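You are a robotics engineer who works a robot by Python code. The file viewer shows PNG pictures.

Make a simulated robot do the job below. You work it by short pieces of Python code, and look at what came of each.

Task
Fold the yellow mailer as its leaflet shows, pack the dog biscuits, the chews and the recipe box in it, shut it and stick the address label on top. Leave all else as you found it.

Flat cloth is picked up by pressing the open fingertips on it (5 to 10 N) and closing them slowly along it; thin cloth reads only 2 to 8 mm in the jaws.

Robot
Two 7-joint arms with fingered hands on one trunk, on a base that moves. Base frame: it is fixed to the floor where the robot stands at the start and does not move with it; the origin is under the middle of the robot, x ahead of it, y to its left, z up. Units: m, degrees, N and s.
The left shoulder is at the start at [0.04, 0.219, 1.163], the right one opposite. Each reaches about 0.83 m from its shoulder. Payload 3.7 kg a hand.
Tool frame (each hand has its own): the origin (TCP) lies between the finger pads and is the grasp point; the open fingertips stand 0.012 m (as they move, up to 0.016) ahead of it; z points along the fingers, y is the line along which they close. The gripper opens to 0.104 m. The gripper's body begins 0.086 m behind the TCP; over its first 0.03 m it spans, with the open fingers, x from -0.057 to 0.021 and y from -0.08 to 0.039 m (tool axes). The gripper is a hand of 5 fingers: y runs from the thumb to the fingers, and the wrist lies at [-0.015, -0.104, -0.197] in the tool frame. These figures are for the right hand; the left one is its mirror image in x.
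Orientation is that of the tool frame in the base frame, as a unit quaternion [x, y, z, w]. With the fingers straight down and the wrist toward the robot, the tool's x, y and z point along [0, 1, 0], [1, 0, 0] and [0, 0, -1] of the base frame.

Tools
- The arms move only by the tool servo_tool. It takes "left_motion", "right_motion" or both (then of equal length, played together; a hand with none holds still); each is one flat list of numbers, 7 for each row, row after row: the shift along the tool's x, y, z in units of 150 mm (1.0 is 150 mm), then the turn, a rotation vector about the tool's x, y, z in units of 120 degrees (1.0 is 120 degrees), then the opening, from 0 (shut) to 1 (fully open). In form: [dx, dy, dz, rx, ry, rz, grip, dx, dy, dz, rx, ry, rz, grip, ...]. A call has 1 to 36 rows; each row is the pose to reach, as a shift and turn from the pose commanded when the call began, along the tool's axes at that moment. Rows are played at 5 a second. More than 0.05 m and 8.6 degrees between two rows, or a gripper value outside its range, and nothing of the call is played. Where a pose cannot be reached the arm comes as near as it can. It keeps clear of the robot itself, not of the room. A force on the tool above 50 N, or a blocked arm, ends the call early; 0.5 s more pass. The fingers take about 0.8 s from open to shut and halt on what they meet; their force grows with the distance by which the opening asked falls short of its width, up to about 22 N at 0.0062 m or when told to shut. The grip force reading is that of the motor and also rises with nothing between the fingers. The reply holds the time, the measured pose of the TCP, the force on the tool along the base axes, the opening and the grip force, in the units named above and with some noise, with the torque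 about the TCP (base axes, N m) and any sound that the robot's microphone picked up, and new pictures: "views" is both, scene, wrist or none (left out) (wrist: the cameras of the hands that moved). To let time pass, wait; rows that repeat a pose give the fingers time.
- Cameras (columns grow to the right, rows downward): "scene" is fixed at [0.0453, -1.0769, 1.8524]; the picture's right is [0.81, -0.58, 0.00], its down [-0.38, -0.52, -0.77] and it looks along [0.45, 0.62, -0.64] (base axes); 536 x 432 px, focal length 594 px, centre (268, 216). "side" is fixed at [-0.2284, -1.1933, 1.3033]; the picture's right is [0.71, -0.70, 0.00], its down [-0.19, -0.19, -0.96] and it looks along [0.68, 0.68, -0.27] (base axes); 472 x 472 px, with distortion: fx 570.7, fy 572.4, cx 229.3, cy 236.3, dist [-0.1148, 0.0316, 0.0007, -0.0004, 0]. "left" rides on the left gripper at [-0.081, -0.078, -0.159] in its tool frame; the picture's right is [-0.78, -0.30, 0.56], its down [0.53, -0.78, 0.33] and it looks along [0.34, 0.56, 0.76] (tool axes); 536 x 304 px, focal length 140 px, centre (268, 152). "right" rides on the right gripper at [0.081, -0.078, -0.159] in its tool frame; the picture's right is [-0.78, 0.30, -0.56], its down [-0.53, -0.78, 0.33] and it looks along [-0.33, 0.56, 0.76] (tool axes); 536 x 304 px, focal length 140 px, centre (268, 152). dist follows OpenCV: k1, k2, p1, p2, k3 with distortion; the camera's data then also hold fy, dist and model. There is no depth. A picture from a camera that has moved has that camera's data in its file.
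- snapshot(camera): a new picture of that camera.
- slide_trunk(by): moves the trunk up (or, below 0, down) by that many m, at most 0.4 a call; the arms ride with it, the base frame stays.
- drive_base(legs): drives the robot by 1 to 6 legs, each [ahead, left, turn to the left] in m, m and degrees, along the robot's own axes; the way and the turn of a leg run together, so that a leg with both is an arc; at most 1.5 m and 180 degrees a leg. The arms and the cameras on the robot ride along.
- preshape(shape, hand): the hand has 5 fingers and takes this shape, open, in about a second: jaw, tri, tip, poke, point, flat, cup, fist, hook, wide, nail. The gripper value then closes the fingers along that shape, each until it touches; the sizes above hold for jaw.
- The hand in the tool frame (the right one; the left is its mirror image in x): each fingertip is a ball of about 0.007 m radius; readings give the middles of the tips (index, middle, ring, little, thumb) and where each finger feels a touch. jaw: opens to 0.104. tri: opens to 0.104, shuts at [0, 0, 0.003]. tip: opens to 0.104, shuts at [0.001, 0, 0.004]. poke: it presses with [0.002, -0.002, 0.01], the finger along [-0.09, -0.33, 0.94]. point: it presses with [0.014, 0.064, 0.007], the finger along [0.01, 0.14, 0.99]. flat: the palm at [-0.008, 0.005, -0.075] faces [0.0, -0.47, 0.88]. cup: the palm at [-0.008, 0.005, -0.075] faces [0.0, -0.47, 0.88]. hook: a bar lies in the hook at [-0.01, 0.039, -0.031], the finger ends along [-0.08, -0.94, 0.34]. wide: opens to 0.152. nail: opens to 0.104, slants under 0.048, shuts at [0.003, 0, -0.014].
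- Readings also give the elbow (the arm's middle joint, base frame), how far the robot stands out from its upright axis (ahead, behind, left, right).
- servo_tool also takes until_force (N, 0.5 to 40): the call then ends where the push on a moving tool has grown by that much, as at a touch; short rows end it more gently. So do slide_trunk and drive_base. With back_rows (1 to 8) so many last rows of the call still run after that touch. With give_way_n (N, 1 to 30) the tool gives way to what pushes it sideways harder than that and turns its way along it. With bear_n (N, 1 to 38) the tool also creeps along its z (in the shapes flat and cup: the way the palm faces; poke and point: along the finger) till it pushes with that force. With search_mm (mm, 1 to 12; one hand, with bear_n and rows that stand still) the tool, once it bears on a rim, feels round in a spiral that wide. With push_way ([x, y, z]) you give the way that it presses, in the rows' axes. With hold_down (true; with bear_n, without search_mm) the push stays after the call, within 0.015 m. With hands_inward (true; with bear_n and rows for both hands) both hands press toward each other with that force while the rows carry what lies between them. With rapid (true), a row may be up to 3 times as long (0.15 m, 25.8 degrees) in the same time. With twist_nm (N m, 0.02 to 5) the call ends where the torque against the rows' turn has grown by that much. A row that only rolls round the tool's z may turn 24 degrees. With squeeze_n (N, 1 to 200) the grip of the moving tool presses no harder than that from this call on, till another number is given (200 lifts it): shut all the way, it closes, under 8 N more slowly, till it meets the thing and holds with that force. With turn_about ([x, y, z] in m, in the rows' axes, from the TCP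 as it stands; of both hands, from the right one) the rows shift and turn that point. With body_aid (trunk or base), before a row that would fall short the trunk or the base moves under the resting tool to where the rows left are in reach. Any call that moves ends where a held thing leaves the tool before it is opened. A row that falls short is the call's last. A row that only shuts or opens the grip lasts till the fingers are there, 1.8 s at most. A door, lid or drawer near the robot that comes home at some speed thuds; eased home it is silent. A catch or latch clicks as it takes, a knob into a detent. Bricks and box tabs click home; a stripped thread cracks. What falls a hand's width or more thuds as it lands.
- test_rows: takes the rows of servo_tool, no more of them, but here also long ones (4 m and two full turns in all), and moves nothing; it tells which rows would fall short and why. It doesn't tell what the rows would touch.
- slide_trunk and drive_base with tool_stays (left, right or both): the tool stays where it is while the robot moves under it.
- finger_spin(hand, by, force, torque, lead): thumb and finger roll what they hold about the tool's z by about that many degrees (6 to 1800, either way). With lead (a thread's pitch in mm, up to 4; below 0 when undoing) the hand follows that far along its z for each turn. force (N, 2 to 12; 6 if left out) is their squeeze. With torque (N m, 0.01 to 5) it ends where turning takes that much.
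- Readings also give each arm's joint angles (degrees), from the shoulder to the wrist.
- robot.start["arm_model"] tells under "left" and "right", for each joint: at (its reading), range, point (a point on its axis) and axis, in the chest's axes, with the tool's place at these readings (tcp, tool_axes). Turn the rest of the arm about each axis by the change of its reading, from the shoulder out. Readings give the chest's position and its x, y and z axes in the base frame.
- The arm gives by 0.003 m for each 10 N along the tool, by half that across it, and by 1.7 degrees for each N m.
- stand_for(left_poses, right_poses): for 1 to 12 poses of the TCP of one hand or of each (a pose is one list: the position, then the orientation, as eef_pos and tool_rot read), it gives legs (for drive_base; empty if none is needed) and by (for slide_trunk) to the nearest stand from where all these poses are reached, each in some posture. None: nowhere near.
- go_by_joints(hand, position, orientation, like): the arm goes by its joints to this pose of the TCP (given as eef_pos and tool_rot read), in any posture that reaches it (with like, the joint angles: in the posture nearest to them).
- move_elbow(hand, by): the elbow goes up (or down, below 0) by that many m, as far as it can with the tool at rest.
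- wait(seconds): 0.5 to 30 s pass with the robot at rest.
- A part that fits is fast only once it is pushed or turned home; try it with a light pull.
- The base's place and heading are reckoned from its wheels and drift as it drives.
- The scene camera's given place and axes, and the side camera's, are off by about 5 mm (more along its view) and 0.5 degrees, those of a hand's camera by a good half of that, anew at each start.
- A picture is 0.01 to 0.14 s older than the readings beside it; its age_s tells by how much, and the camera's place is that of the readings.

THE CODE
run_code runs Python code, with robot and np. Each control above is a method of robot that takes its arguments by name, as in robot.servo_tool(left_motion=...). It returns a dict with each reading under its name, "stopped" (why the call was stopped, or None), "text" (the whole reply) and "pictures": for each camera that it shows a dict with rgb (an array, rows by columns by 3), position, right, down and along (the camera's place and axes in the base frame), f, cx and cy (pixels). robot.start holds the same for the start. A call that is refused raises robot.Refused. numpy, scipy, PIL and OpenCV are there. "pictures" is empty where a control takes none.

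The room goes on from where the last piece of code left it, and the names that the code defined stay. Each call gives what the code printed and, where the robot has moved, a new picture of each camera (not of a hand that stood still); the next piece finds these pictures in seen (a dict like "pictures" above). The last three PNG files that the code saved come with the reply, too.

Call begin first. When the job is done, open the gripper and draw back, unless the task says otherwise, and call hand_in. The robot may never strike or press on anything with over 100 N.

Request:
begin()

```text
The code runs in /workdir/runs/start0.
time: 0.0
left_eef_pos: [0.4261, -0.0206, 1.1099]
left_tool_rot: [0.707, 0.707, 0.0, -0.001]
left_contact_force: [-0.2, 0.4, 0.1]
left_ft_torque: [0.0, -0.02, 0.03]
left_gripper_width: 0.1035
left_gripper_force: 0.0
left_shape: jaw
left_fingertips: [[-0.006, 0.0583, 0.003], [0.0114, 0.0594, 0.0042], [0.0284, 0.0595, 0.0001], [0.0437, 0.0573, -0.0187], [0.0004, -0.0589, 0.0017]]
left_joint angles: [104.5, 15.0, -76.6, 109.3, 71.5, -103.5, 89.6]
left_elbow: [0.336, 0.2821, 1.2452]
right_eef_pos: [0.3549, -0.3417, 1.1354]
right_tool_rot: [0.708, 0.707, 0.001, 0.0]
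right_contact_force: [0.1, -0.8, -0.3]
right_ft_torque: [-0.01, 0.02, 0.01]
right_gripper_width: 0.1038
right_gripper_force: 0.0
right_shape: jaw
right_fingertips: [[0.0055, 0.0578, 0.0032], [-0.0109, 0.0583, 0.0046], [-0.0283, 0.0591, -0.0001], [-0.043, 0.0567, -0.0189], [-0.0003, -0.059, 0.0018]]
right_joint angles: [57.5, 77.2, -11.3, 128.5, -93.6, 105.0, -138.5]
right_elbow: [0.1119, -0.5265, 1.1384]
trunk travel left (down, up): [-0.4, 0.071]
robot x, y, heading: [0.0011, 0.0029, 0.1]
stands out: [0.502, 0.344, 0.34, 0.604]
chest position: [0.0017, -0.0018, 1.1621]
chest axes: [[1.0, 0.0, -0.0015], [0.0, 1.0, 0.0018], [0.0015, -0.0018, 1.0]]
at 0 s; pictures: scene, right, left, side
```

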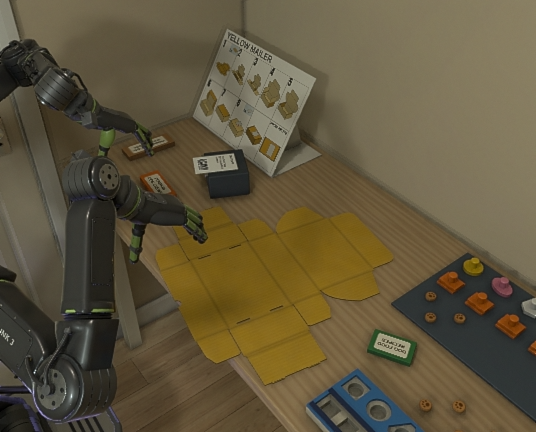

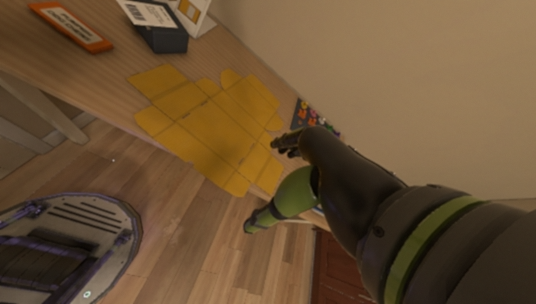

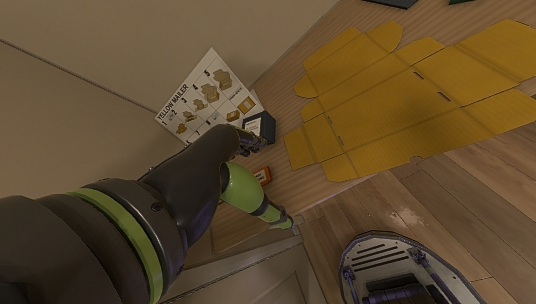

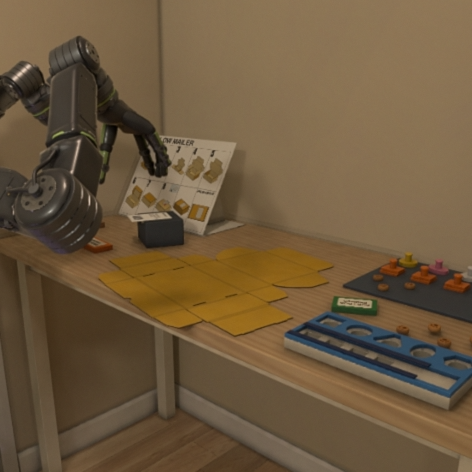

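```python
from PIL import Image
import numpy as np, cv2, os, json
print(os.getcwd())
print(robot.start.keys())
P=robot.start['pictures']
for k,v in P.items():
    print(k,{a:(b if a!='rgb' else b.shape) for a,b in v.items()})
def crop(rgb,box,s,name):
    im=Image.fromarray(np.asarray(rgb).astype(np.uint8)).crop(box)
    im=im.resize((int(im.width*s),int(im.height*s)),Image.LANCZOS); im.save(name)
crop(P['scene']['rgb'],(170,15,340,190),6,'a.png')
crop(P['scene']['rgb'],(100,120,440,400),3.5,'b.png')
crop(P['side']['rgb'],(60,120,400,360),3.5,'c.png')
print(robot.start['arm_model'])
```

```text
/workdir/runs/start0
dict_keys(['stopped', 'text', 'time', 'left_eef_pos', 'left_tool_rot', 'left_contact_force', 'left_ft_torque', 'left_gripper_width', 'left_gripper_force', 'left_shape', 'left_fingertips', 'left_joint angles', 'left_elbow', 'right_eef_pos', 'right_tool_rot', 'right_contact_force', 'right_ft_torque', 'right_gripper_width', 'right_gripper_force', 'right_shape', 'right_fingertips', 'right_joint angles', 'right_elbow', 'trunk travel left (down, up)', 'robot x, y, heading', 'stands out', 'chest position', 'chest axes', 'pictures', 'arm_model'])
scene {'position': array([ 0.0453, -1.0769,  1.8524]), 'right': array([ 0.8113, -0.5846,  0.    ]), 'down': array([-0.3762, -0.522 , -0.7655]), 'along': array([ 0.4475,  0.6211, -0.6434]), 'f': 593.5, 'cx': 268.0, 'cy': 216.0, 'age_s': 0.117, 'rgb': (432, 536, 3)}
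right {'position': array([ 0.2757, -0.262 ,  1.2961]), 'right': array([ 0.2958, -0.7773,  0.5553]), 'down': array([-0.7773, -0.5338, -0.333 ]), 'along': array([ 0.5552, -0.3331, -0.7621]), 'f': 140.4, 'cx': 268.0, 'cy': 152.0, 'age_s': 0.033, 'rgb': (304, 536, 3)}
left {'position': array([ 0.3488, -0.1015,  1.2693]), 'right': array([-0.297 , -0.776 , -0.5565]), 'down': array([-0.7778,  0.5346, -0.3305]), 'along': array([ 0.5539,  0.3347, -0.7624]), 'f': 140.4, 'cx': 268.0, 'cy': 152.0, 'age_s': 0.022, 'rgb': (304, 536, 3)}
side {'position': array([-0.2284, -1.1933,  1.3033]), 'right': array([ 0.7104, -0.7038,  0.    ]), 'down': array([-0.1867, -0.1884, -0.9642]), 'along': array([ 0.6786,  0.6849, -0.2653]), 'f': 570.7, 'cx': 229.3, 'cy': 236.3, 'fy': 572.4, 'dist': array([-0.1148,  0.0316,  0.0007, -0.0004,  0.    ]), 'model': 'radial', 'age_s': 0.089, 'rgb': (472, 472, 3)}
{'left': {'at': [104.55, 15.01, -76.62, 109.3, 71.45, -103.45, 89.58], 'range': [[-66.0, 170.0], [-23.0, 147.0], [-147.0, 147.0], [2.0, 144.0], [-164.0, 164.0], [-115.0, 115.0], [-172.0, 172.0]], 'point': [[0.0383, 0.1527, 0.0004], [0.0383, 0.2212, 0.0003], [0.1272, 0.2459, 0.0234], [0.3384, 0.2847, 0.0833], [0.3447, 0.1923, 0.1078], [0.318, -0.0012, 0.1462], [0.3512, -0.0013, 0.1023]], 'axis': [[0.0, -1.0, 0.0018], [-0.2526, 0.0017, 0.9676], [-0.9346, -0.2594, -0.2435], [0.3037, -0.2252, -0.9258], [0.134, 0.9721, -0.1925], [-0.7977, -0.0094, -0.603], [-0.603, 0.0018, 0.7977]], 'slides': [False, False, False, False, False, False, False], 'tcp': [0.4228, -0.0167, -0.0509], 'tool_axes': [[-0.0007, 1.0, -0.0027], [1.0, 0.0007, 0.0015], [0.0015, -0.0027, -1.0]]}, 'right': {'at': [57.48, 77.2, -11.25, 128.48, -93.63, 104.95, -138.5], 'range': [[-66.0, 170.0], [-23.0, 147.0], [-147.0, 147.0], [2.0, 144.0],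 [-164.0, 164.0], [-115.0, 115.0], [-172.0, 172.0]], 'point': [[0.0383, -0.1486, 0.0009], [0.0383, -0.2171, 0.001], [0.0561, -0.3099, -0.0101], [0.1113, -0.5256, -0.0216], [0.1623, -0.4802, 0.0456], [0.2461, -0.3524, 0.1732], [0.2793, -0.3525, 0.1294]], 'axis': [[0.0, -1.0, 0.0018], [-0.5364, -0.0015, -0.844], [0.187, -0.9753, -0.1172], [-0.7025, -0.2162, 0.6781], [0.4212, 0.6418, 0.6409], [-0.528, 0.748, -0.402], [0.6038, -0.0022, -0.7971]], 'slides': [False, False, False, False, False, False, False], 'tcp': [0.351, -0.3379, -0.0238], 'tool_axes': [[0.0002, 1.0, -0.0026], [1.0, -0.0002, 0.0025], [0.0025, -0.0026, -1.0]]}}
at 0 s; pictures: a.png, b.png, c.png
```

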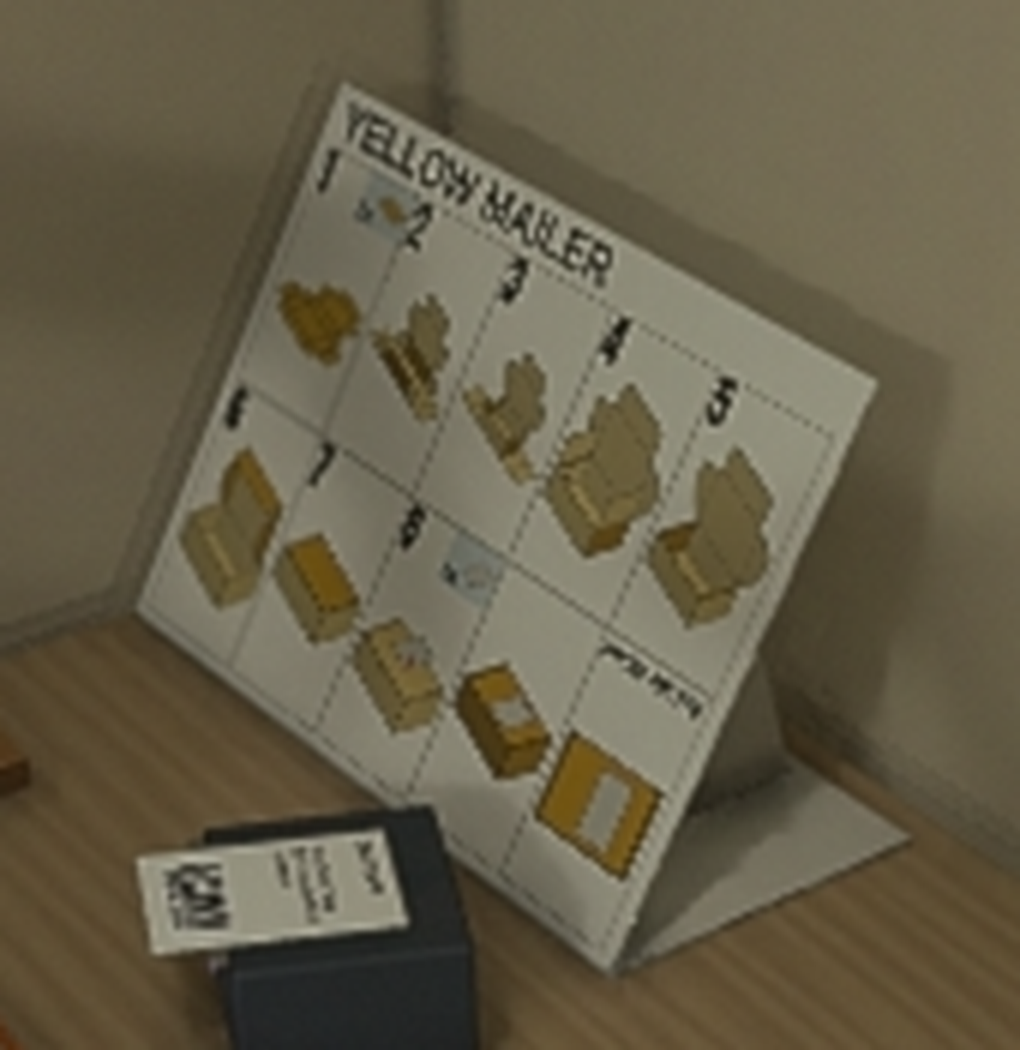

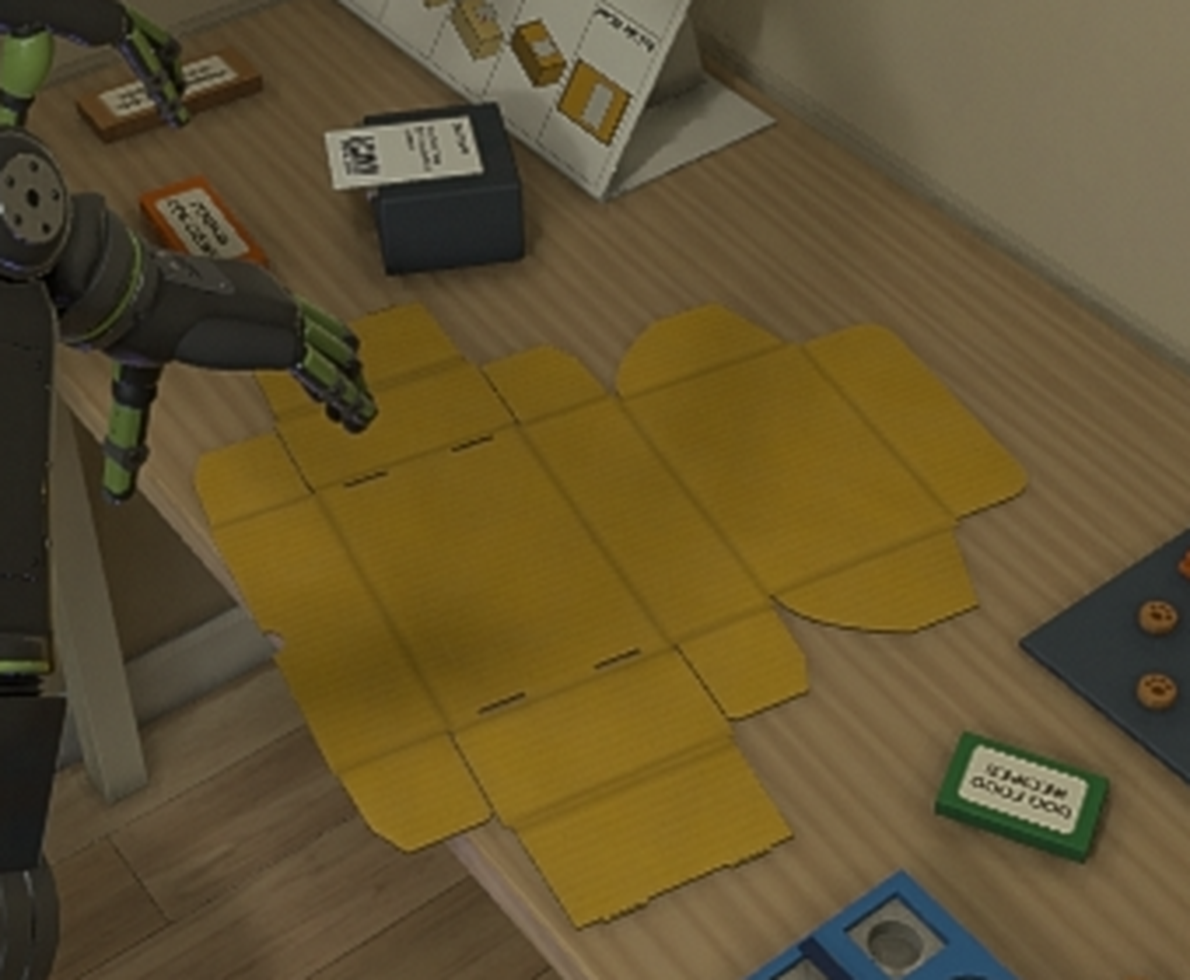

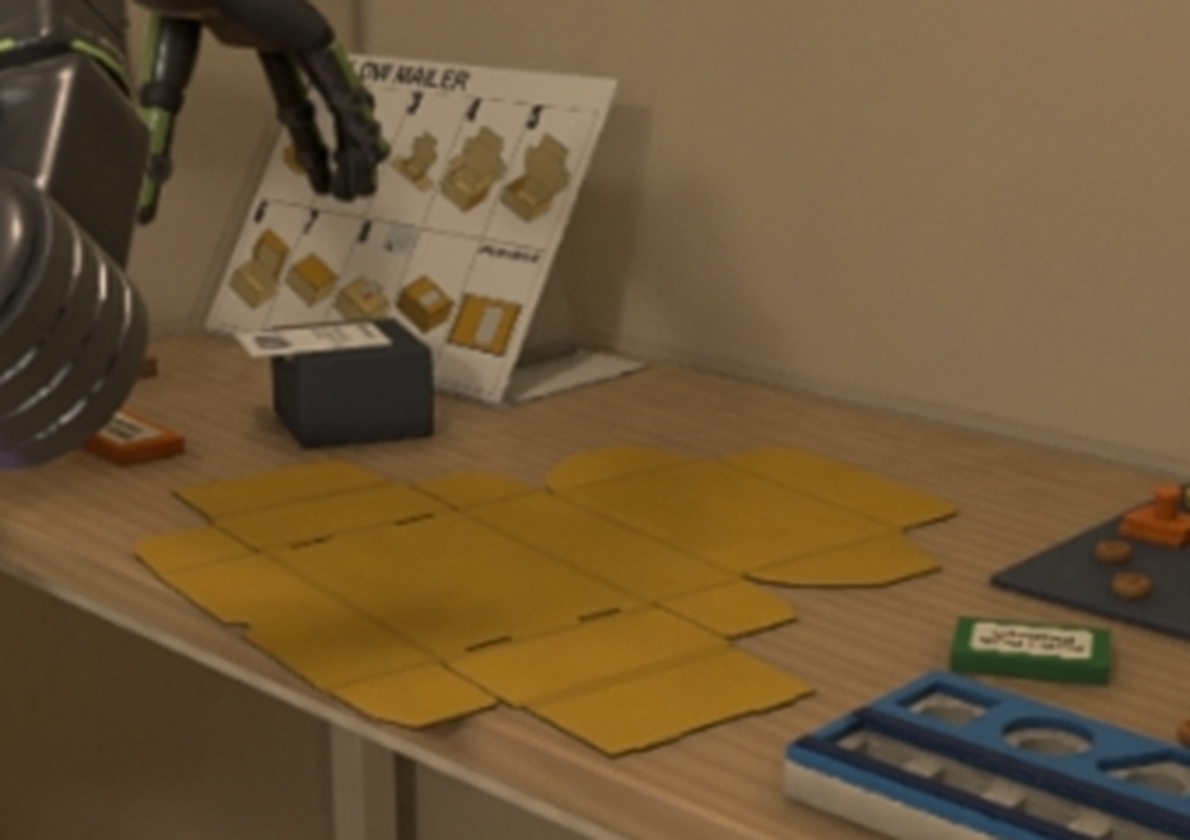

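```python
from scipy.spatial.transform import Rotation as Rot
np.set_printoptions(precision=4,suppress=True,linewidth=160)
def ray(c,u,v):
    if 'dist' in c:
        K=np.array([[c['f'],0,c['cx']],[0,c['fy'],c['cy']],[0,0,1.]])
        x,y=cv2.undistortPoints(np.array([[[u,v]]],float),K,np.array(c['dist'],float))[0,0]
    else:
        x,y=(u-c['cx'])/c['f'],(v-c['cy'])/c['f']
    d=np.array(c['along'])+x*np.array(c['right'])+y*np.array(c['down'])
    return np.array(c['position'],float),d/np.linalg.norm(d)
def proj(c,p):
    q=np.array(p,float)-c['position']; z=q@c['along']; x=q@c['right']/z; y=q@c['down']/z
    if 'dist' in c:
        k1,k2,p1,p2,k3=c['dist']; r2=x*x+y*y; s=1+k1*r2+k2*r2*r2+k3*r2**3
        x,y=x*s+2*p1*x*y+p2*(r2+2*x*x), y*s+p1*(r2+2*y*y)+2*p2*x*y
        return np.array([c['cx']+c['f']*x,c['cy']+c['fy']*y])
    return np.array([c['cx']+c['f']*x,c['cy']+c['f']*y])
def tri(obs):
    A=np.zeros((3,3));b=np.zeros(3);R=[]
    for c,u,v in obs:
        o,d=ray(c,u,v);M=np.eye(3)-np.outer(d,d);A+=M;b+=M@o;R.append((o,M))
    p=np.linalg.solve(A,b)
    return p,max(np.linalg.norm(M@(p-o)) for o,M in R)
def onz(c,u,v,z):
    o,d=ray(c,u,v);return o+d*(z-o[2])/d[2]
S=P['scene'];D=P['side']
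sb=lambda x,y:(100+x/3.5,120+y/3.5)
sc=lambda x,y:(60+x/3.5,120+y/3.5)
for n,a,b in [('FL',(315,491),(259,550)),('BL',(519,423),(456,508)),('BR',(676,647),(655,602)),('FR',(452,734),(443,663)),('Rtip1',(580,927),(613,755)),('Rtip2',(793,836),(815,692)),('lidR',(958,519),(903,527)),('wingR',(979,606),(941,569)),('lidhR',(773,597),(745,575)),('label1',(335,189),(252,357)),('label2',(325,133),(236,336)),('label3',(483,174),(392,344)),('leaf',(606,198),(502,403)),('blk',(386,274),(305,447)),('green',(1086,860),(1110,684))]:
    print(n,*tri([(S,*sb(*a)),(D,*sc(*b))]))
```

```text
FL [ 0.4894 -0.1496  0.8632] 0.0037707408989358284
BL [ 0.6403 -0.1746  0.8634] 0.00398369888862156
BR [ 0.6006 -0.4059  0.8665] 0.0034395572974220156
FR [ 0.4516 -0.3799  0.8627] 0.004325932800718358
Rtip1 [ 0.4349 -0.534   0.8626] 0.0033629202955532717
Rtip2 [ 0.5695 -0.5568  0.8631] 0.0035716072893699894
lidR [ 0.8223 -0.4272  0.8665] 0.003933761126961544
wingR [ 0.7813 -0.4893  0.8626] 0.003235007641159394
lidhR [ 0.6787 -0.4088  0.8647] 0.004818227506407594
label1 [0.6334 0.0567 0.9332] 0.004389329489690461
label2 [0.6649 0.1244 0.9333] 0.0050186279270591685
label3 [0.7324 0.0061 0.935 ] 0.0038279234493740653
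leaf [0.8458 0.0033 0.8657] 0.0037269796340815425
blk [0.6535 0.0222 0.8642] 0.005822091263274805
green [ 0.6942 -0.667   0.8627] 0.0036905295063704028
at 0 s; pictures: none, as the robot has not moved
```

```python
def projN(c,Pw):
    q=Pw-np.array(c['position']); z=q@c['along']; x=(q@c['right'])/z; y=(q@c['down'])/z
    if 'dist' in c:
        k1,k2,p1,p2,k3=c['dist']; r2=x*x+y*y; s=1+k1*r2+k2*r2*r2+k3*r2**3
        x,y=x*s+2*p1*x*y+p2*(r2+2*x*x), y*s+p1*(r2+2*y*y)+2*p2*x*y
        u,v=c['cx']+c['f']*x,c['cy']+c['fy']*y
    else: u,v=c['cx']+c['f']*x,c['cy']+c['f']*y
    u=np.where(z>0.01,u,-1e4);return u,v
def ortho(c,z,xr,yr,res=0.001,name=None,grid=0.05):
    xs=np.arange(xr[1],xr[0],-res);ys=np.arange(yr[1],yr[0],-res)
    X,Y=np.meshgrid(xs,ys,indexing='ij')
    u,v=projN(c,np.stack([X,Y,np.full_like(X,z)],-1))
    im=cv2.remap(np.ascontiguousarray(c['rgb']).astype(np.uint8),u.astype(np.float32),v.astype(np.float32),cv2.INTER_CUBIC)
    if grid:
        for x in np.arange(np.ceil(xr[0]/grid)*grid,xr[1],grid):
            r=int(round((xr[1]-x)/res));cv2.putText(im,'%.2f'%x,(0,r-2),0,0.4,(255,255,255),1)
            for y in np.arange(np.ceil(yr[0]/grid)*grid,yr[1],grid):
                cc=int(round((yr[1]-y)/res));cv2.drawMarker(im,(cc,r),(0,255,255),cv2.MARKER_CROSS,6,1)
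        for y in np.arange(np.ceil(yr[0]/grid)*grid,yr[1],grid):
            cc=int(round((yr[1]-y)/res));cv2.putText(im,'%.2f'%y,(cc-15,12),0,0.35,(255,255,255),1)
    if name: Image.fromarray(im).save(name)
    return im
ortho(S,0.863,(0.3,1.1),(-0.9,0.45),0.001,'a.png')
ortho(S,0.863,(0.33,0.98),(-0.62,0.06),0.0006,'b.png');
```

```text
at 0 s; pictures: a.png, b.png
```

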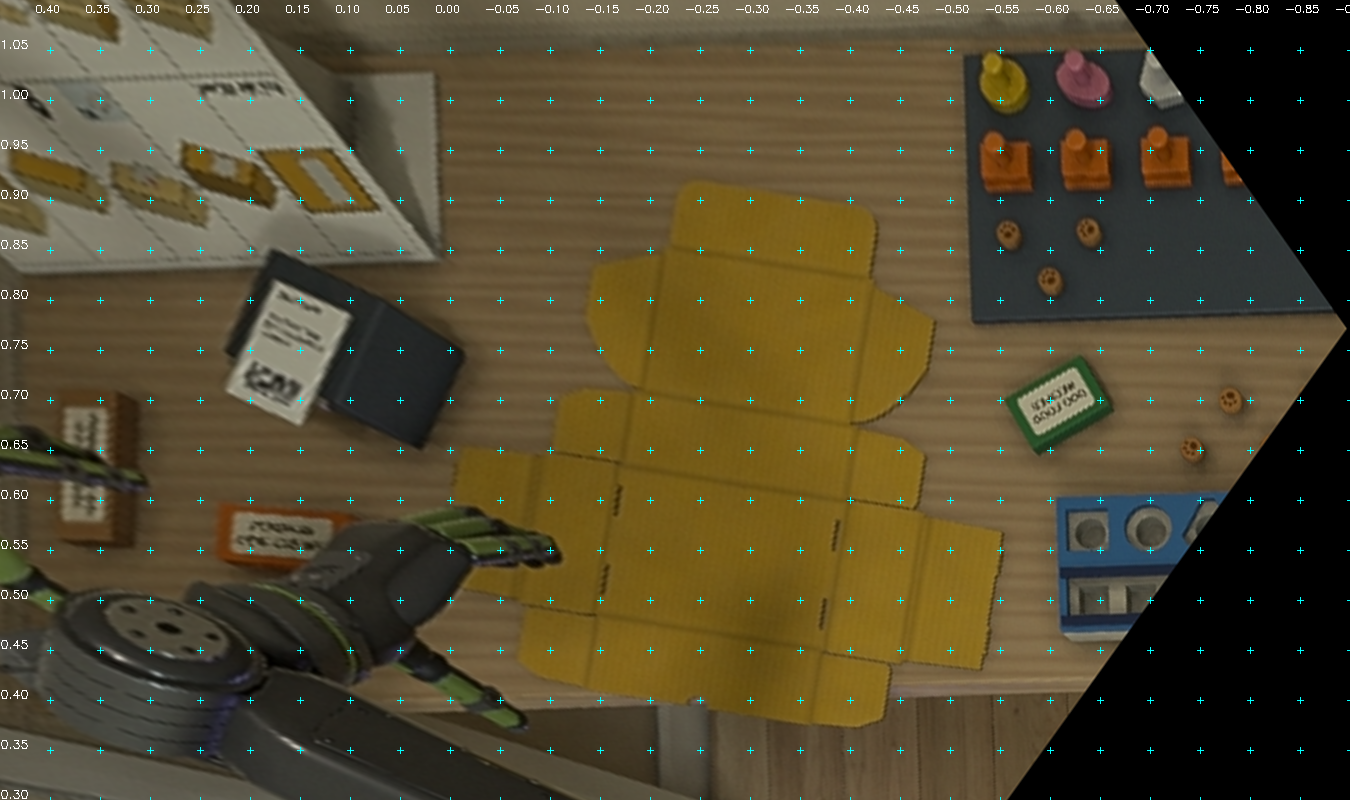

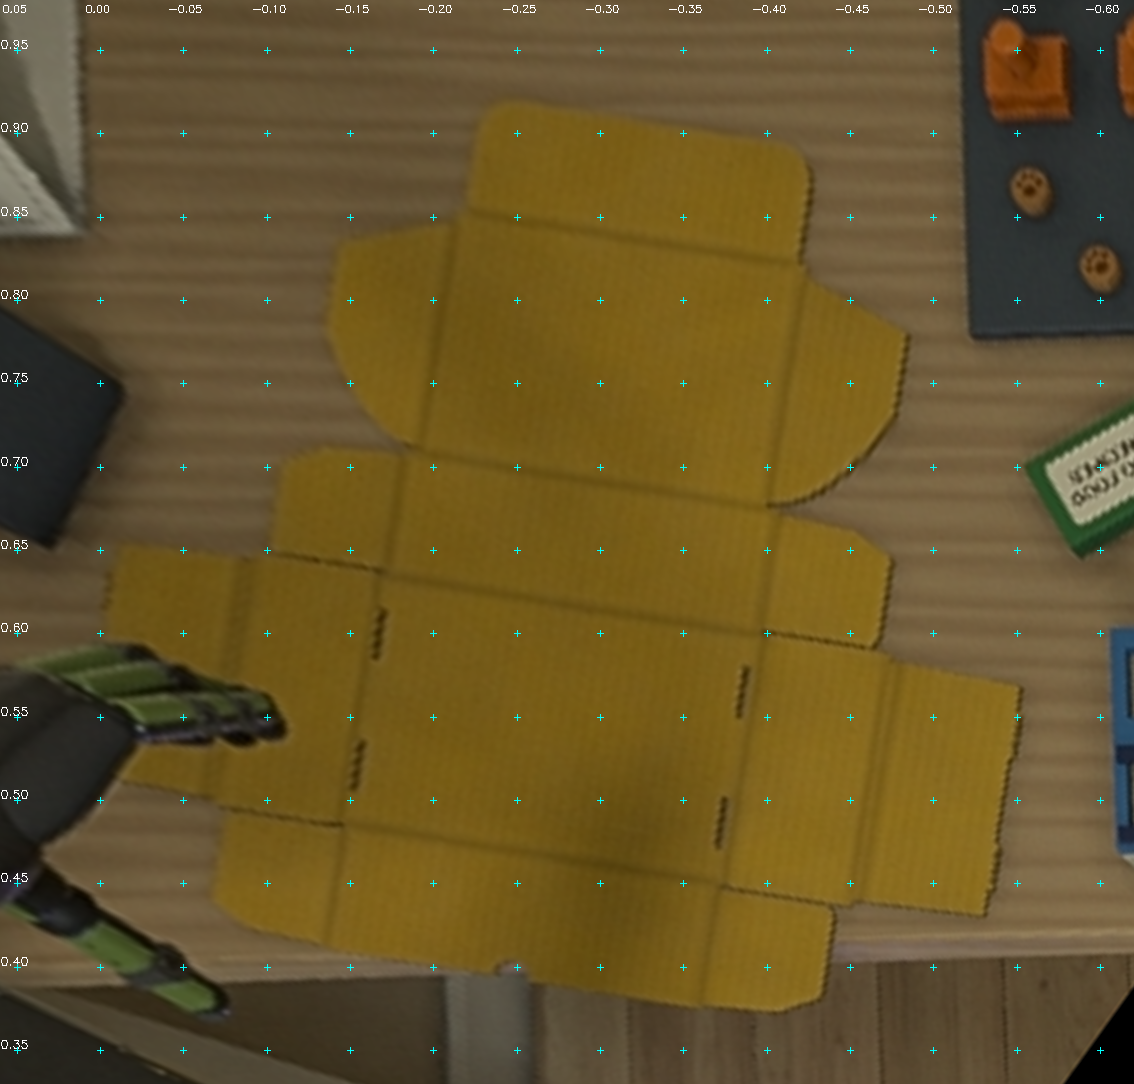

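```python
import time
ST={'r':robot.start}
CMD={}
def meas(h,r=None):
    r=r or ST['r'];return np.array(r[h+'_eef_pos'],float),Rot.from_quat(r[h+'_tool_rot'])
for h in('left','right'): CMD[h]=meas(h)
GR={'left':1.0,'right':1.0}
R0=Rot.from_matrix(np.array([[0,1,0],[1,0,0],[0,0,-1.]]).T)
def Rz(a): return Rot.from_euler('z',a,degrees=True)
def Ry(a): return Rot.from_euler('y',a,degrees=True)
def Rx(a): return Rot.from_euler('x',a,degrees=True)
def sync(h=None):
    for k in([h] if h else['left','right']): CMD[k]=meas(k)
def show(r,hs=('left','right')):
    s='t=%.1f stop=%s'%(r['time'],r['stopped'])
    for h in hs:
        p,R=meas(h,r);e=(R*CMD[h][1].inv()).magnitude()*57.3
        s+='\n %s p=%s dp=%s dA=%.1f F=%s T=%s w=%.4f gf=%.1f'%(h[0],p,np.round((p-CMD[h][0])*1000,1),e,r[h+'_contact_force'],r[h+'_ft_torque'],r[h+'_gripper_width'],r[h+'_gripper_force'])
    known=('time','left_','right_','trunk travel','robot x','stands out','chest')
    for l in r['text'].split('\n'):
        if l.strip() and (not l.startswith(known) or 'touch' in l): s+='\n  | '+l
    print(s)
def interp(h,wps,step,astep,n=None):
    # wps: list of (p,R,g) ; returns the list of absolute poses
    p0,Ra=CMD[h];g0=GR[h];out=[]
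    for i,w in enumerate(wps):
        p=np.array(w[0],float) if w[0] is not None else p0
        R=w[1] if len(w)>1 and w[1] is not None else Ra
        g=w[2] if len(w)>2 and w[2] is not None else g0
        rv=(Ra.inv()*R).as_rotvec()
        k=max(1,int(np.ceil(np.linalg.norm(p-p0)/step-1e-6)),int(np.ceil(np.degrees(np.linalg.norm(rv))/astep-1e-6)))
        if n is not None:k=n[i]
        for j in range(1,k+1):
            t=j/k;out.append((p0+(p-p0)*t,Ra*Rot.from_rotvec(rv*t),g0+(g-g0)*t))
        p0,Ra,g0=p,R,g
    return out
def nsteps(h,wps,step,astep):
    ns=[];prev=0
    for i in range(len(wps)):
        m=len(interp(h,wps[:i+1],step,astep));ns.append(m-prev);prev=m
    return ns
def rows(h,poses):
    p0,Ra=CMD[h];o=[]
    for p,R,g in poses:
        o+=list(Ra.inv().apply(p-p0)/0.15)+list((Ra.inv()*R).as_rotvec()/np.radians(120))+[float(min(1,max(0,g)))]
    return [float(x) for x in o]
def play(pl,quiet=False,**kw):
    n=len(next(iter(pl.values())));r=None
    for i in range(0,n,36):
        a={h+'_motion':rows(h,ps[i:i+36]) for h,ps in pl.items()}
        r=robot.servo_tool(**a,**kw);ST['r']=r
        bad=False
        for h,ps in pl.items():
            last=ps[i:i+36][-1];GR[h]=last[2];CMD[h]=(last[0],last[1])
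            p,R=meas(h)
            if r['stopped'] or 'bear_n' in kw or 'give_way_n' in kw or np.linalg.norm(p-last[0])>0.008 or (R*last[1].inv()).magnitude()>0.07:
                if not(r['stopped'] or 'bear_n' in kw or 'give_way_n' in kw): print('OFF TARGET',h,(p-last[0])*1000,(R*last[1].inv()).magnitude()*57.3);bad=True
                CMD[h]=(p,R)
        if r['stopped'] or bad:break
    if not quiet or r['stopped']: show(r,tuple(pl.keys()))
    return r
def mv(h,wps,step=0.03,astep=7,**kw):
    return play({h:interp(h,wps,step,astep)},**kw)
def go(h,p=None,R=None,g=None,**kw): return mv(h,[(p,R,g)],**kw)
def mv2(L,Rr,step=0.03,astep=7,**kw):
    n=[max(a,b) for a,b in zip(nsteps('left',L,step,astep),nsteps('right',Rr,step,astep))]
    return play({'left':interp('left',L,step,astep,n),'right':interp('right',Rr,step,astep,n)},**kw)
def test(h,wps):
    ps=interp(h,wps,9,999);r=robot.test_rows(**{h+'_motion':rows(h,ps)});print(r['text']);return r
def snap(c):
    r=robot.snapshot(camera=c);return r['pictures'][c]
def big(c,name,s=2.5,box=None):
    crop(c['rgb'],box or (0,0,c['rgb'].shape[1],c['rgb'].shape[0]),s,name)
test('left',[([0.62,0.22,1.12],R0)])
test('left',[([0.70,0.30,1.08],Ry(-15)*R0)])
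```

```text
every row is in reach
left fingertips at the last pose, as now bent (base frame): [[0.677, 0.215, 1.118], [0.678, 0.232, 1.117], [0.679, 0.249, 1.121], [0.676, 0.264, 1.14], [0.56, 0.221, 1.119]]
every row is in reach
left fingertips at the last pose, as now bent (base frame): [[0.755, 0.295, 1.093], [0.757, 0.312, 1.092], [0.757, 0.329, 1.096], [0.749, 0.344, 1.114], [0.642, 0.301, 1.063]]
at 0 s; pictures: scene, side
```

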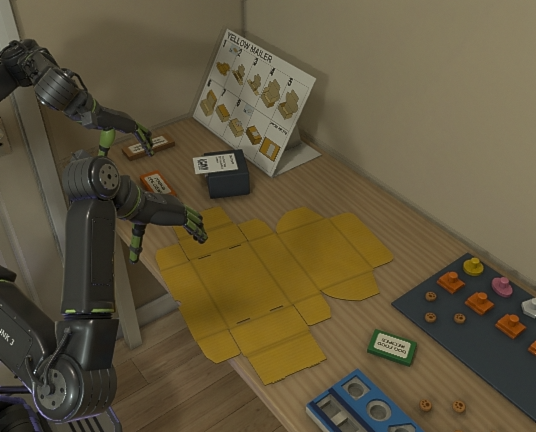

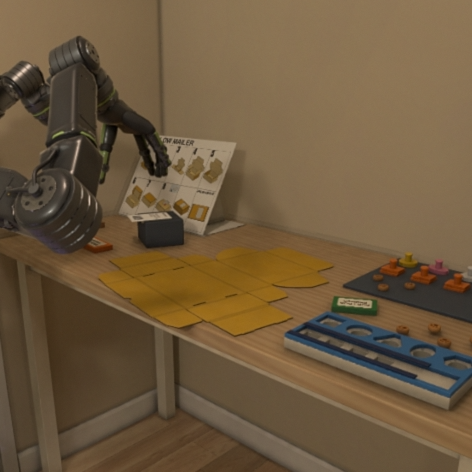

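```python
sa=lambda x,y:(170+x/6,15+y/6)
LF={}
for n,a,b in [('TR',(878,381),(618,79)),('BL',(135,610),(205,329)),('BR',(612,977),(502,403))]:
    LF[n],e=tri([(S,*sa(*a)),(D,*sc(*b))]);print(n,LF[n],e)
r=go('left',[0.62,0.22,1.10],R0,0.0,views='wrist')
big(r['pictures']['left'],'a.png')
```

```text
TR [0.9871 0.0071 1.1228] 0.0031679393886820902
BL [0.8303 0.4205 0.8631] 0.005656434793191215
BR [ 0.8376 -0.0043  0.8689] 0.004797264103475289
t=2.8 stop=None
 l p=[0.6201 0.2192 1.1002] dp=[ 0.1 -0.8  0.2] dA=0.4 F=[-1.3, -0.3, 0.5] T=[-0.02, -0.02, 0.01] w=0.0033 gf=0.0
  | left joints allow a turn about the tool's z of: [80.0, -100.0]
  | the left forearm leant on something, up to 11 N
at 3 s; pictures: scene, left, side, a.png
```

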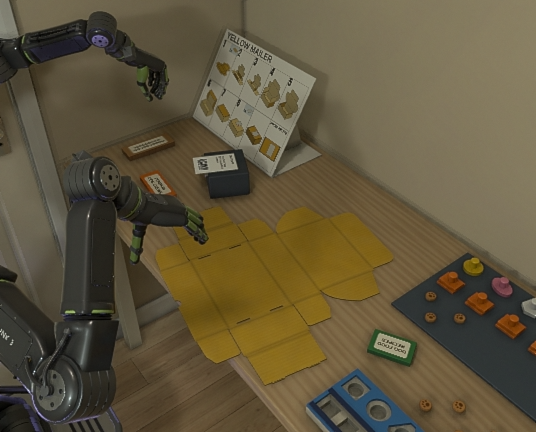

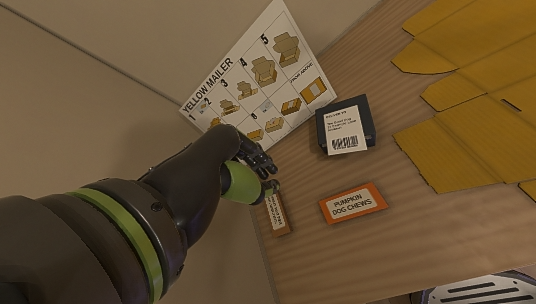

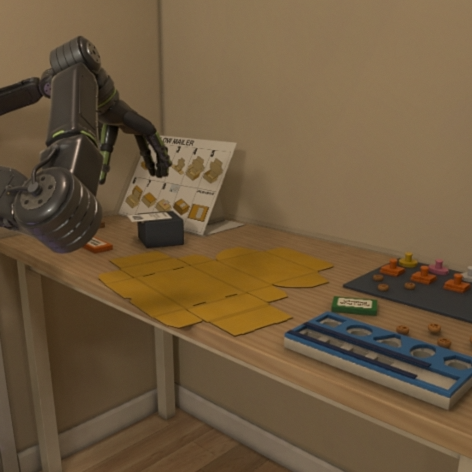

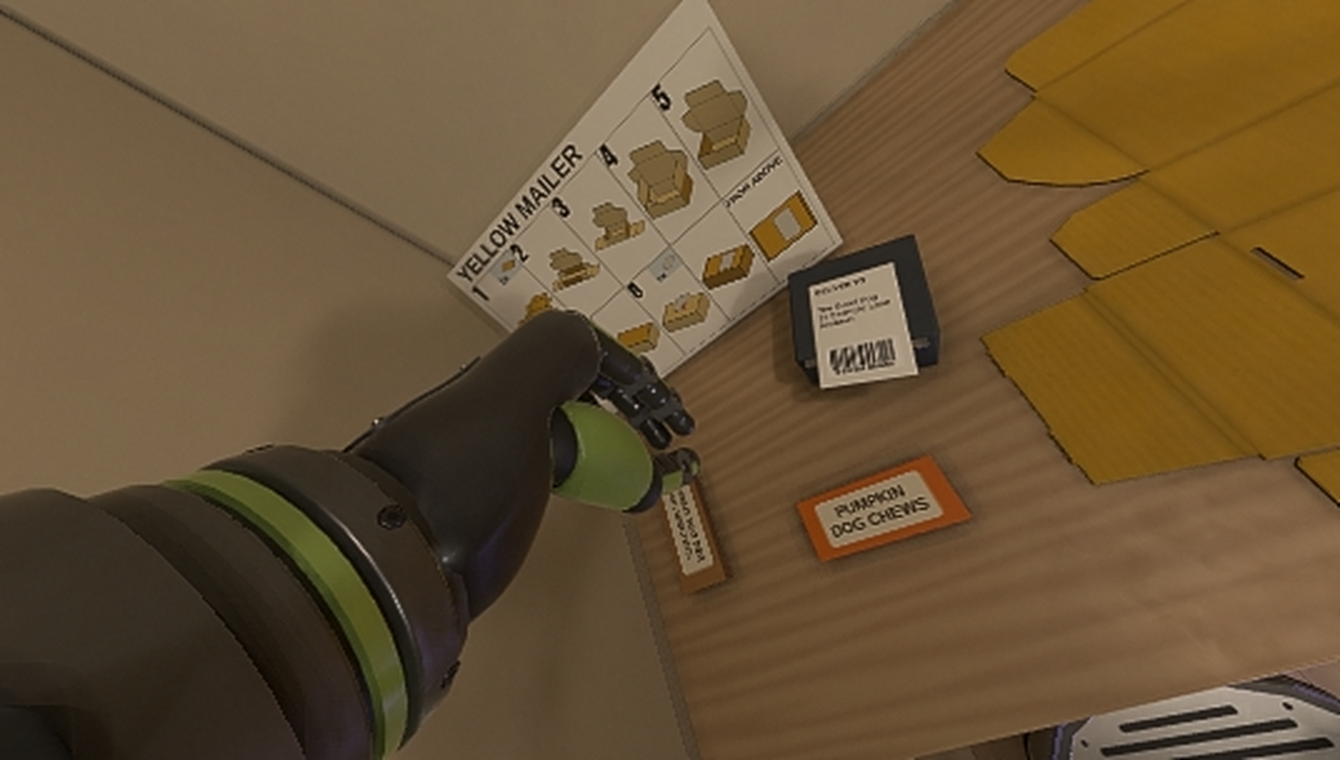

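```python
print(r['text'])
Lc=r['pictures']['left']
# foot of the left wall on the table plane
for uv in[(625/2.5,520/2.5),(697/2.5,755/2.5)]: print(onz(Lc,*uv,0.863))
big(seen['scene'],'a.png',4,(0,0,260,260))
```

```text
time: 2.8
left_eef_pos: [0.6201, 0.2192, 1.1002]
left_tool_rot: [0.708, 0.706, -0.001, -0.003]
left_contact_force: [-1.3, -0.3, 0.5]
left_ft_torque: [-0.02, -0.02, 0.01]
left_gripper_width: 0.0033
left_gripper_force: 0.0
left_shape: jaw
left_fingertips: [[-0.0059, 0.0075, 0.0037], [0.0109, 0.0077, 0.0041], [0.0274, 0.0048, 0.0005], [0.0433, 0.0069, -0.0119], [0.0005, -0.0119, 0.0029]]
left_joint angles: [99.6, 40.2, -79.9, 80.4, 70.8, -78.7, 40.1]
left_elbow: [0.2926, 0.4078, 1.209]
right_eef_pos: [0.355, -0.3436, 1.1348]
right_tool_rot: [0.708, 0.706, 0.0, -0.002]
right_contact_force: [0.2, -0.4, 0.6]
right_ft_torque: [-0.01, -0.01, -0.02]
right_gripper_width: 0.1038
right_gripper_force: 0.1
right_shape: jaw
right_fingertips: [[0.0055, 0.0578, 0.0032], [-0.0109, 0.0583, 0.0046], [-0.0283, 0.0591, -0.0001], [-0.043, 0.0567, -0.0189], [-0.0003, -0.059, 0.0018]]
right_joint angles: [56.7, 77.8, -10.8, 128.9, -93.4, 104.4, -138.3]
right_elbow: [0.1094, -0.5299, 1.1427]
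left joints allow a turn about the tool's z of: [80.0, -100.0]
the left forearm leant on something, up to 11 N
trunk travel left (down, up): [-0.4, 0.071]
robot x, y, heading: [0.0012, 0.0027, 0.1]
stands out: [0.67, 0.341, 0.476, 0.606]
chest position: [0.0028, -0.0047, 1.1646]
chest axes: [[1.0, -0.0007, -0.0031], [0.0007, 1.0, 0.0036], [0.0031, -0.0036, 1.0]]
[0.6793 0.4506 0.863 ]
[0.4404 0.4292 0.863 ]
at 3 s; pictures: a.png
```

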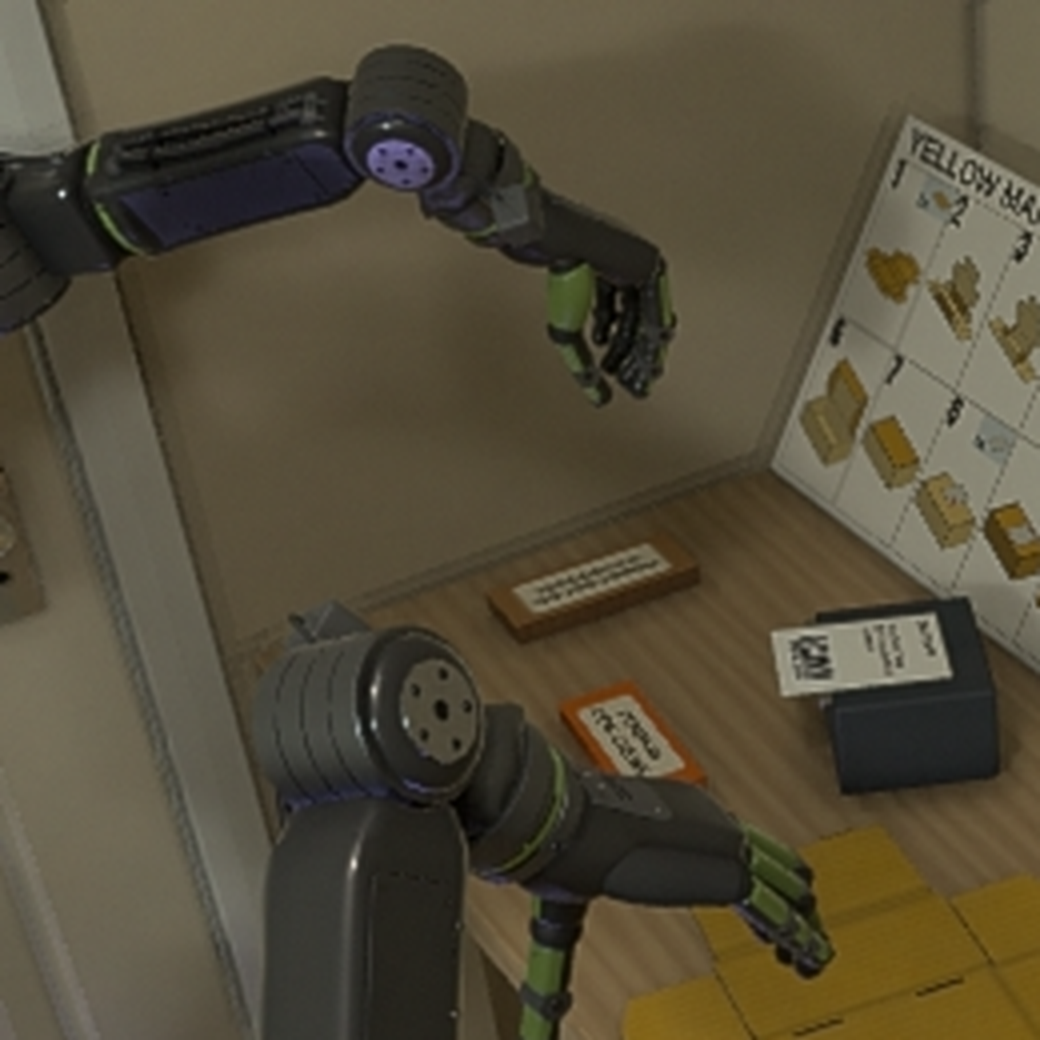

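```python
def drive(legs,**kw):
    r=robot.drive_base(legs=legs,**kw);ST['r']=r;sync();show(r);print(r['robot x, y, heading'],r['stands out'],'elbows',r['left_elbow'],r['right_elbow']);return r
r=drive([[0,-0.16,0]])
big(snap('left'),'a.png');big(snap('right'),'b.png')
```

```text
t=4.9 stop=None
 l p=[0.6202 0.062  1.1001] dp=[0. 0. 0.] dA=0.0 F=[0.6, 0.1, 0.6] T=[-0.01, -0.01, 0.0] w=0.0000 gf=22.3
 r p=[ 0.3549 -0.5013  1.1365] dp=[0. 0. 0.] dA=0.0 F=[-0.2, -0.4, 0.0] T=[0.0, -0.02, 0.02] w=0.1038 gf=0.1
  | the left forearm leant on something, up to 14 N
[0.0041, -0.1589, 0.4] [0.665, 0.342, 0.478, 0.604] elbows [0.2926, 0.2483, 1.2075] [0.1107, -0.6912, 1.1422]
at 6 s; pictures: scene, right, left, side, a.png, b.png
```

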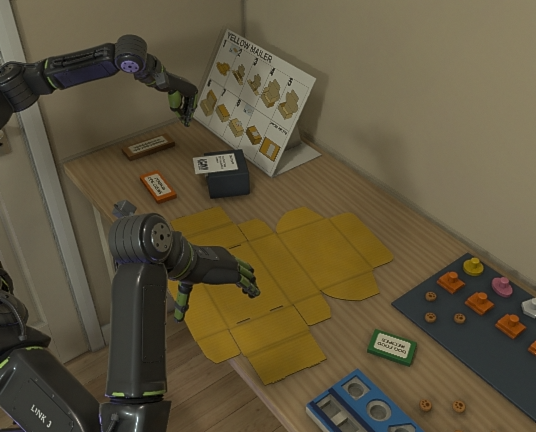

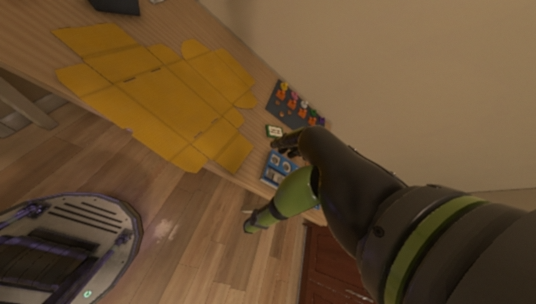

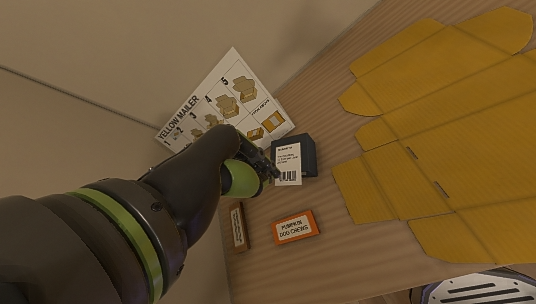

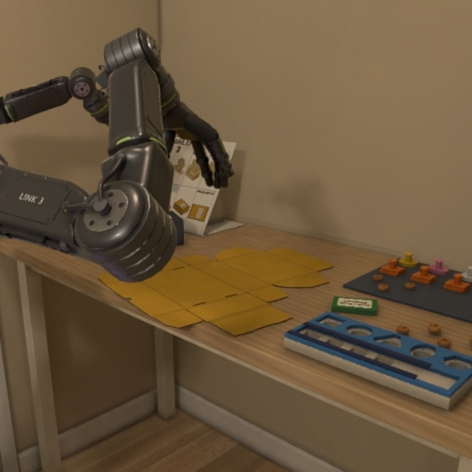

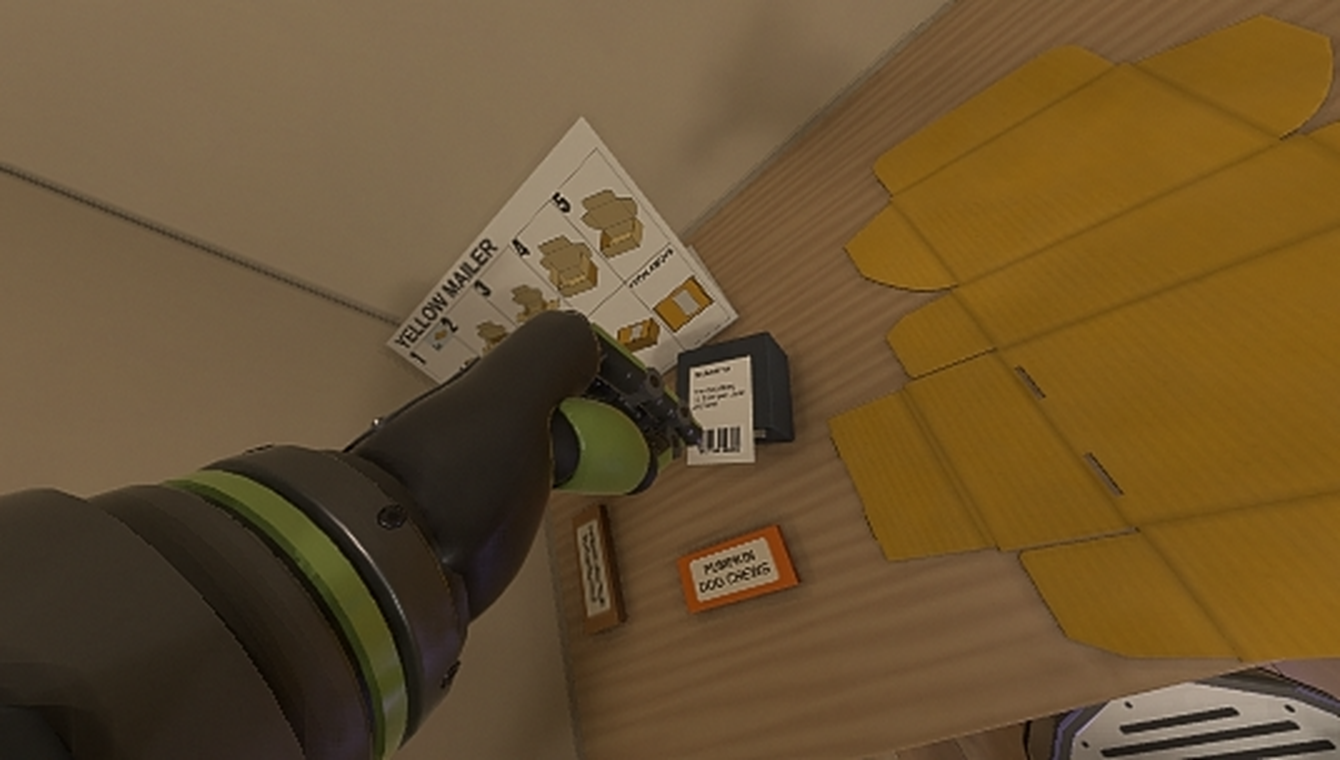

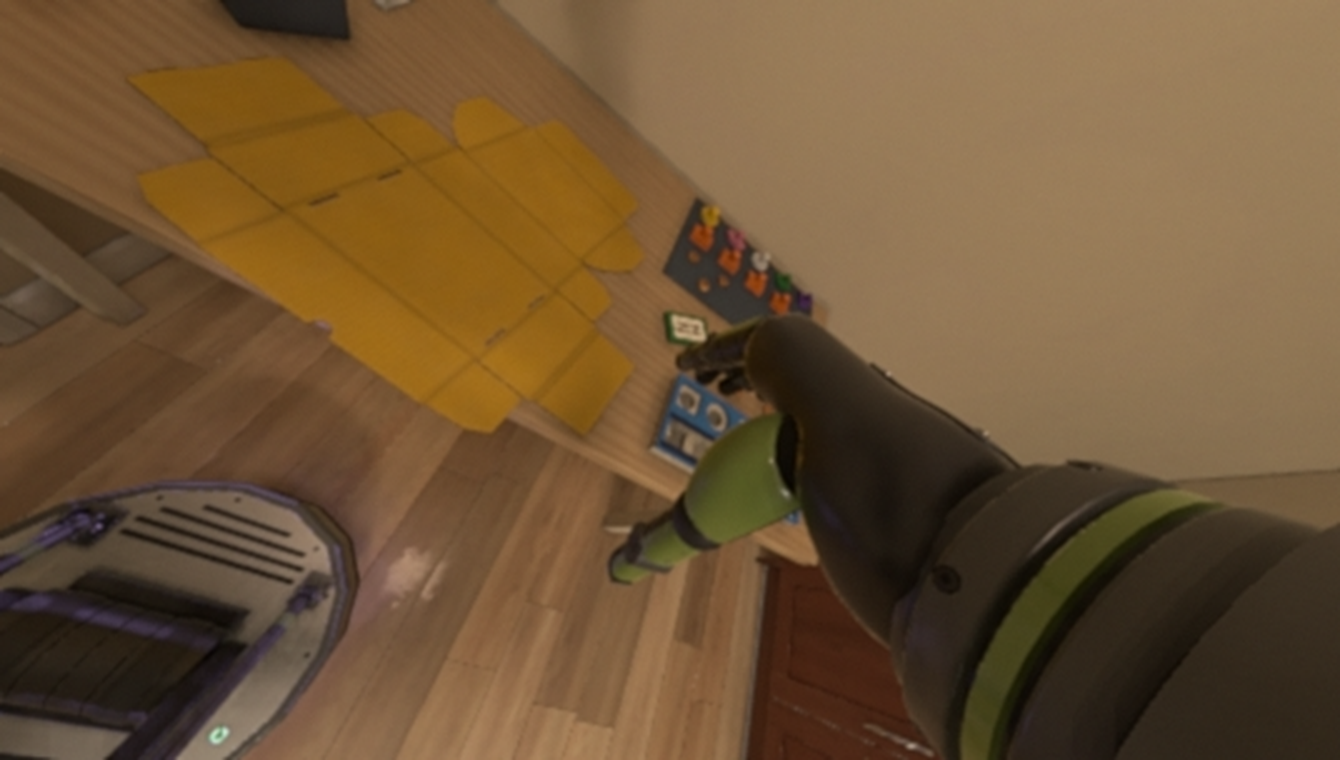

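```python
AM=robot.start['arm_model']
def fk(h,q,r=None):
    r=r or ST['r'];m=AM[h];Rm=np.eye(3);t=np.zeros(3);pts=[]
    for i in range(7):
        p=np.array(m['point'][i]);a=np.array(m['axis'][i]);pts.append(Rm@p+t)
        Ri=Rot.from_rotvec(a/np.linalg.norm(a)*np.radians(q[i]-m['at'][i])).as_matrix()
        t=t+Rm@(p-Ri@p);Rm=Rm@Ri
    C=np.array(r['chest axes']).T;c=np.array(r['chest position'])
    return C@(Rm@np.array(m['tcp'])+t)+c,Rot.from_matrix(C@Rm@np.array(m['tool_axes']).T),np.array([C@p+c for p in pts])
for h in('left','right'):
    p,R,pts=fk(h,ST['r'][h+'_joint angles']);print(p,meas(h)[0],(R*meas(h)[1].inv()).magnitude(),pts[3])
def elb(): r=ST['r'];print(' elbows',r['left_elbow'],r['right_elbow'],'\n qL',r['left_joint angles'],'qR',r['right_joint angles'],'trunk',r['trunk travel left (down, up)'])
Rl=Rz(30)*Ry(-20)*R0
test('left',[([0.68,0.18,1.07],Rz(15)*Ry(-10)*R0),([0.74,0.27,1.03],Rl)])
r=go('left',[0.68,0.18,1.07],Rz(15)*Ry(-10)*R0,0.1);elb()
```

```text
[0.6185 0.0627 1.1019] [0.6202 0.062  1.1001] 0.003204668771589514 [0.2922 0.2483 1.2119]
[ 0.3544 -0.5001  1.1391] [ 0.3549 -0.5013  1.1365] 0.001749357243029106 [ 0.1108 -0.6886  1.1446]
every row is in reach
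left fingertips at the last pose, as now bent (base frame): [[0.744, 0.265, 1.028], [0.736, 0.283, 1.028], [0.728, 0.296, 1.032], [0.718, 0.309, 1.044], [0.74, 0.273, 1.032]]
t=9.2 stop=None
 l p=[0.6794 0.1806 1.069 ] dp=[-0.6  0.6 -1. ] dA=0.4 F=[0.2, 0.6, 0.7] T=[0.0, -0.02, -0.02] w=0.0100 gf=0.0
  | left joints allow a turn about the tool's z of: [70.0, -80.0]
 elbows [0.2709, 0.2707, 1.1898] [0.1101, -0.6888, 1.1399] 
 qL [95.3, 45.3, -82.7, 71.7, 58.4, -66.1, 45.1] qR [56.9, 77.7, -10.9, 128.5, -93.4, 104.5, -138.6] trunk [-0.402, 0.069]
at 9 s; pictures: scene, left, side
```

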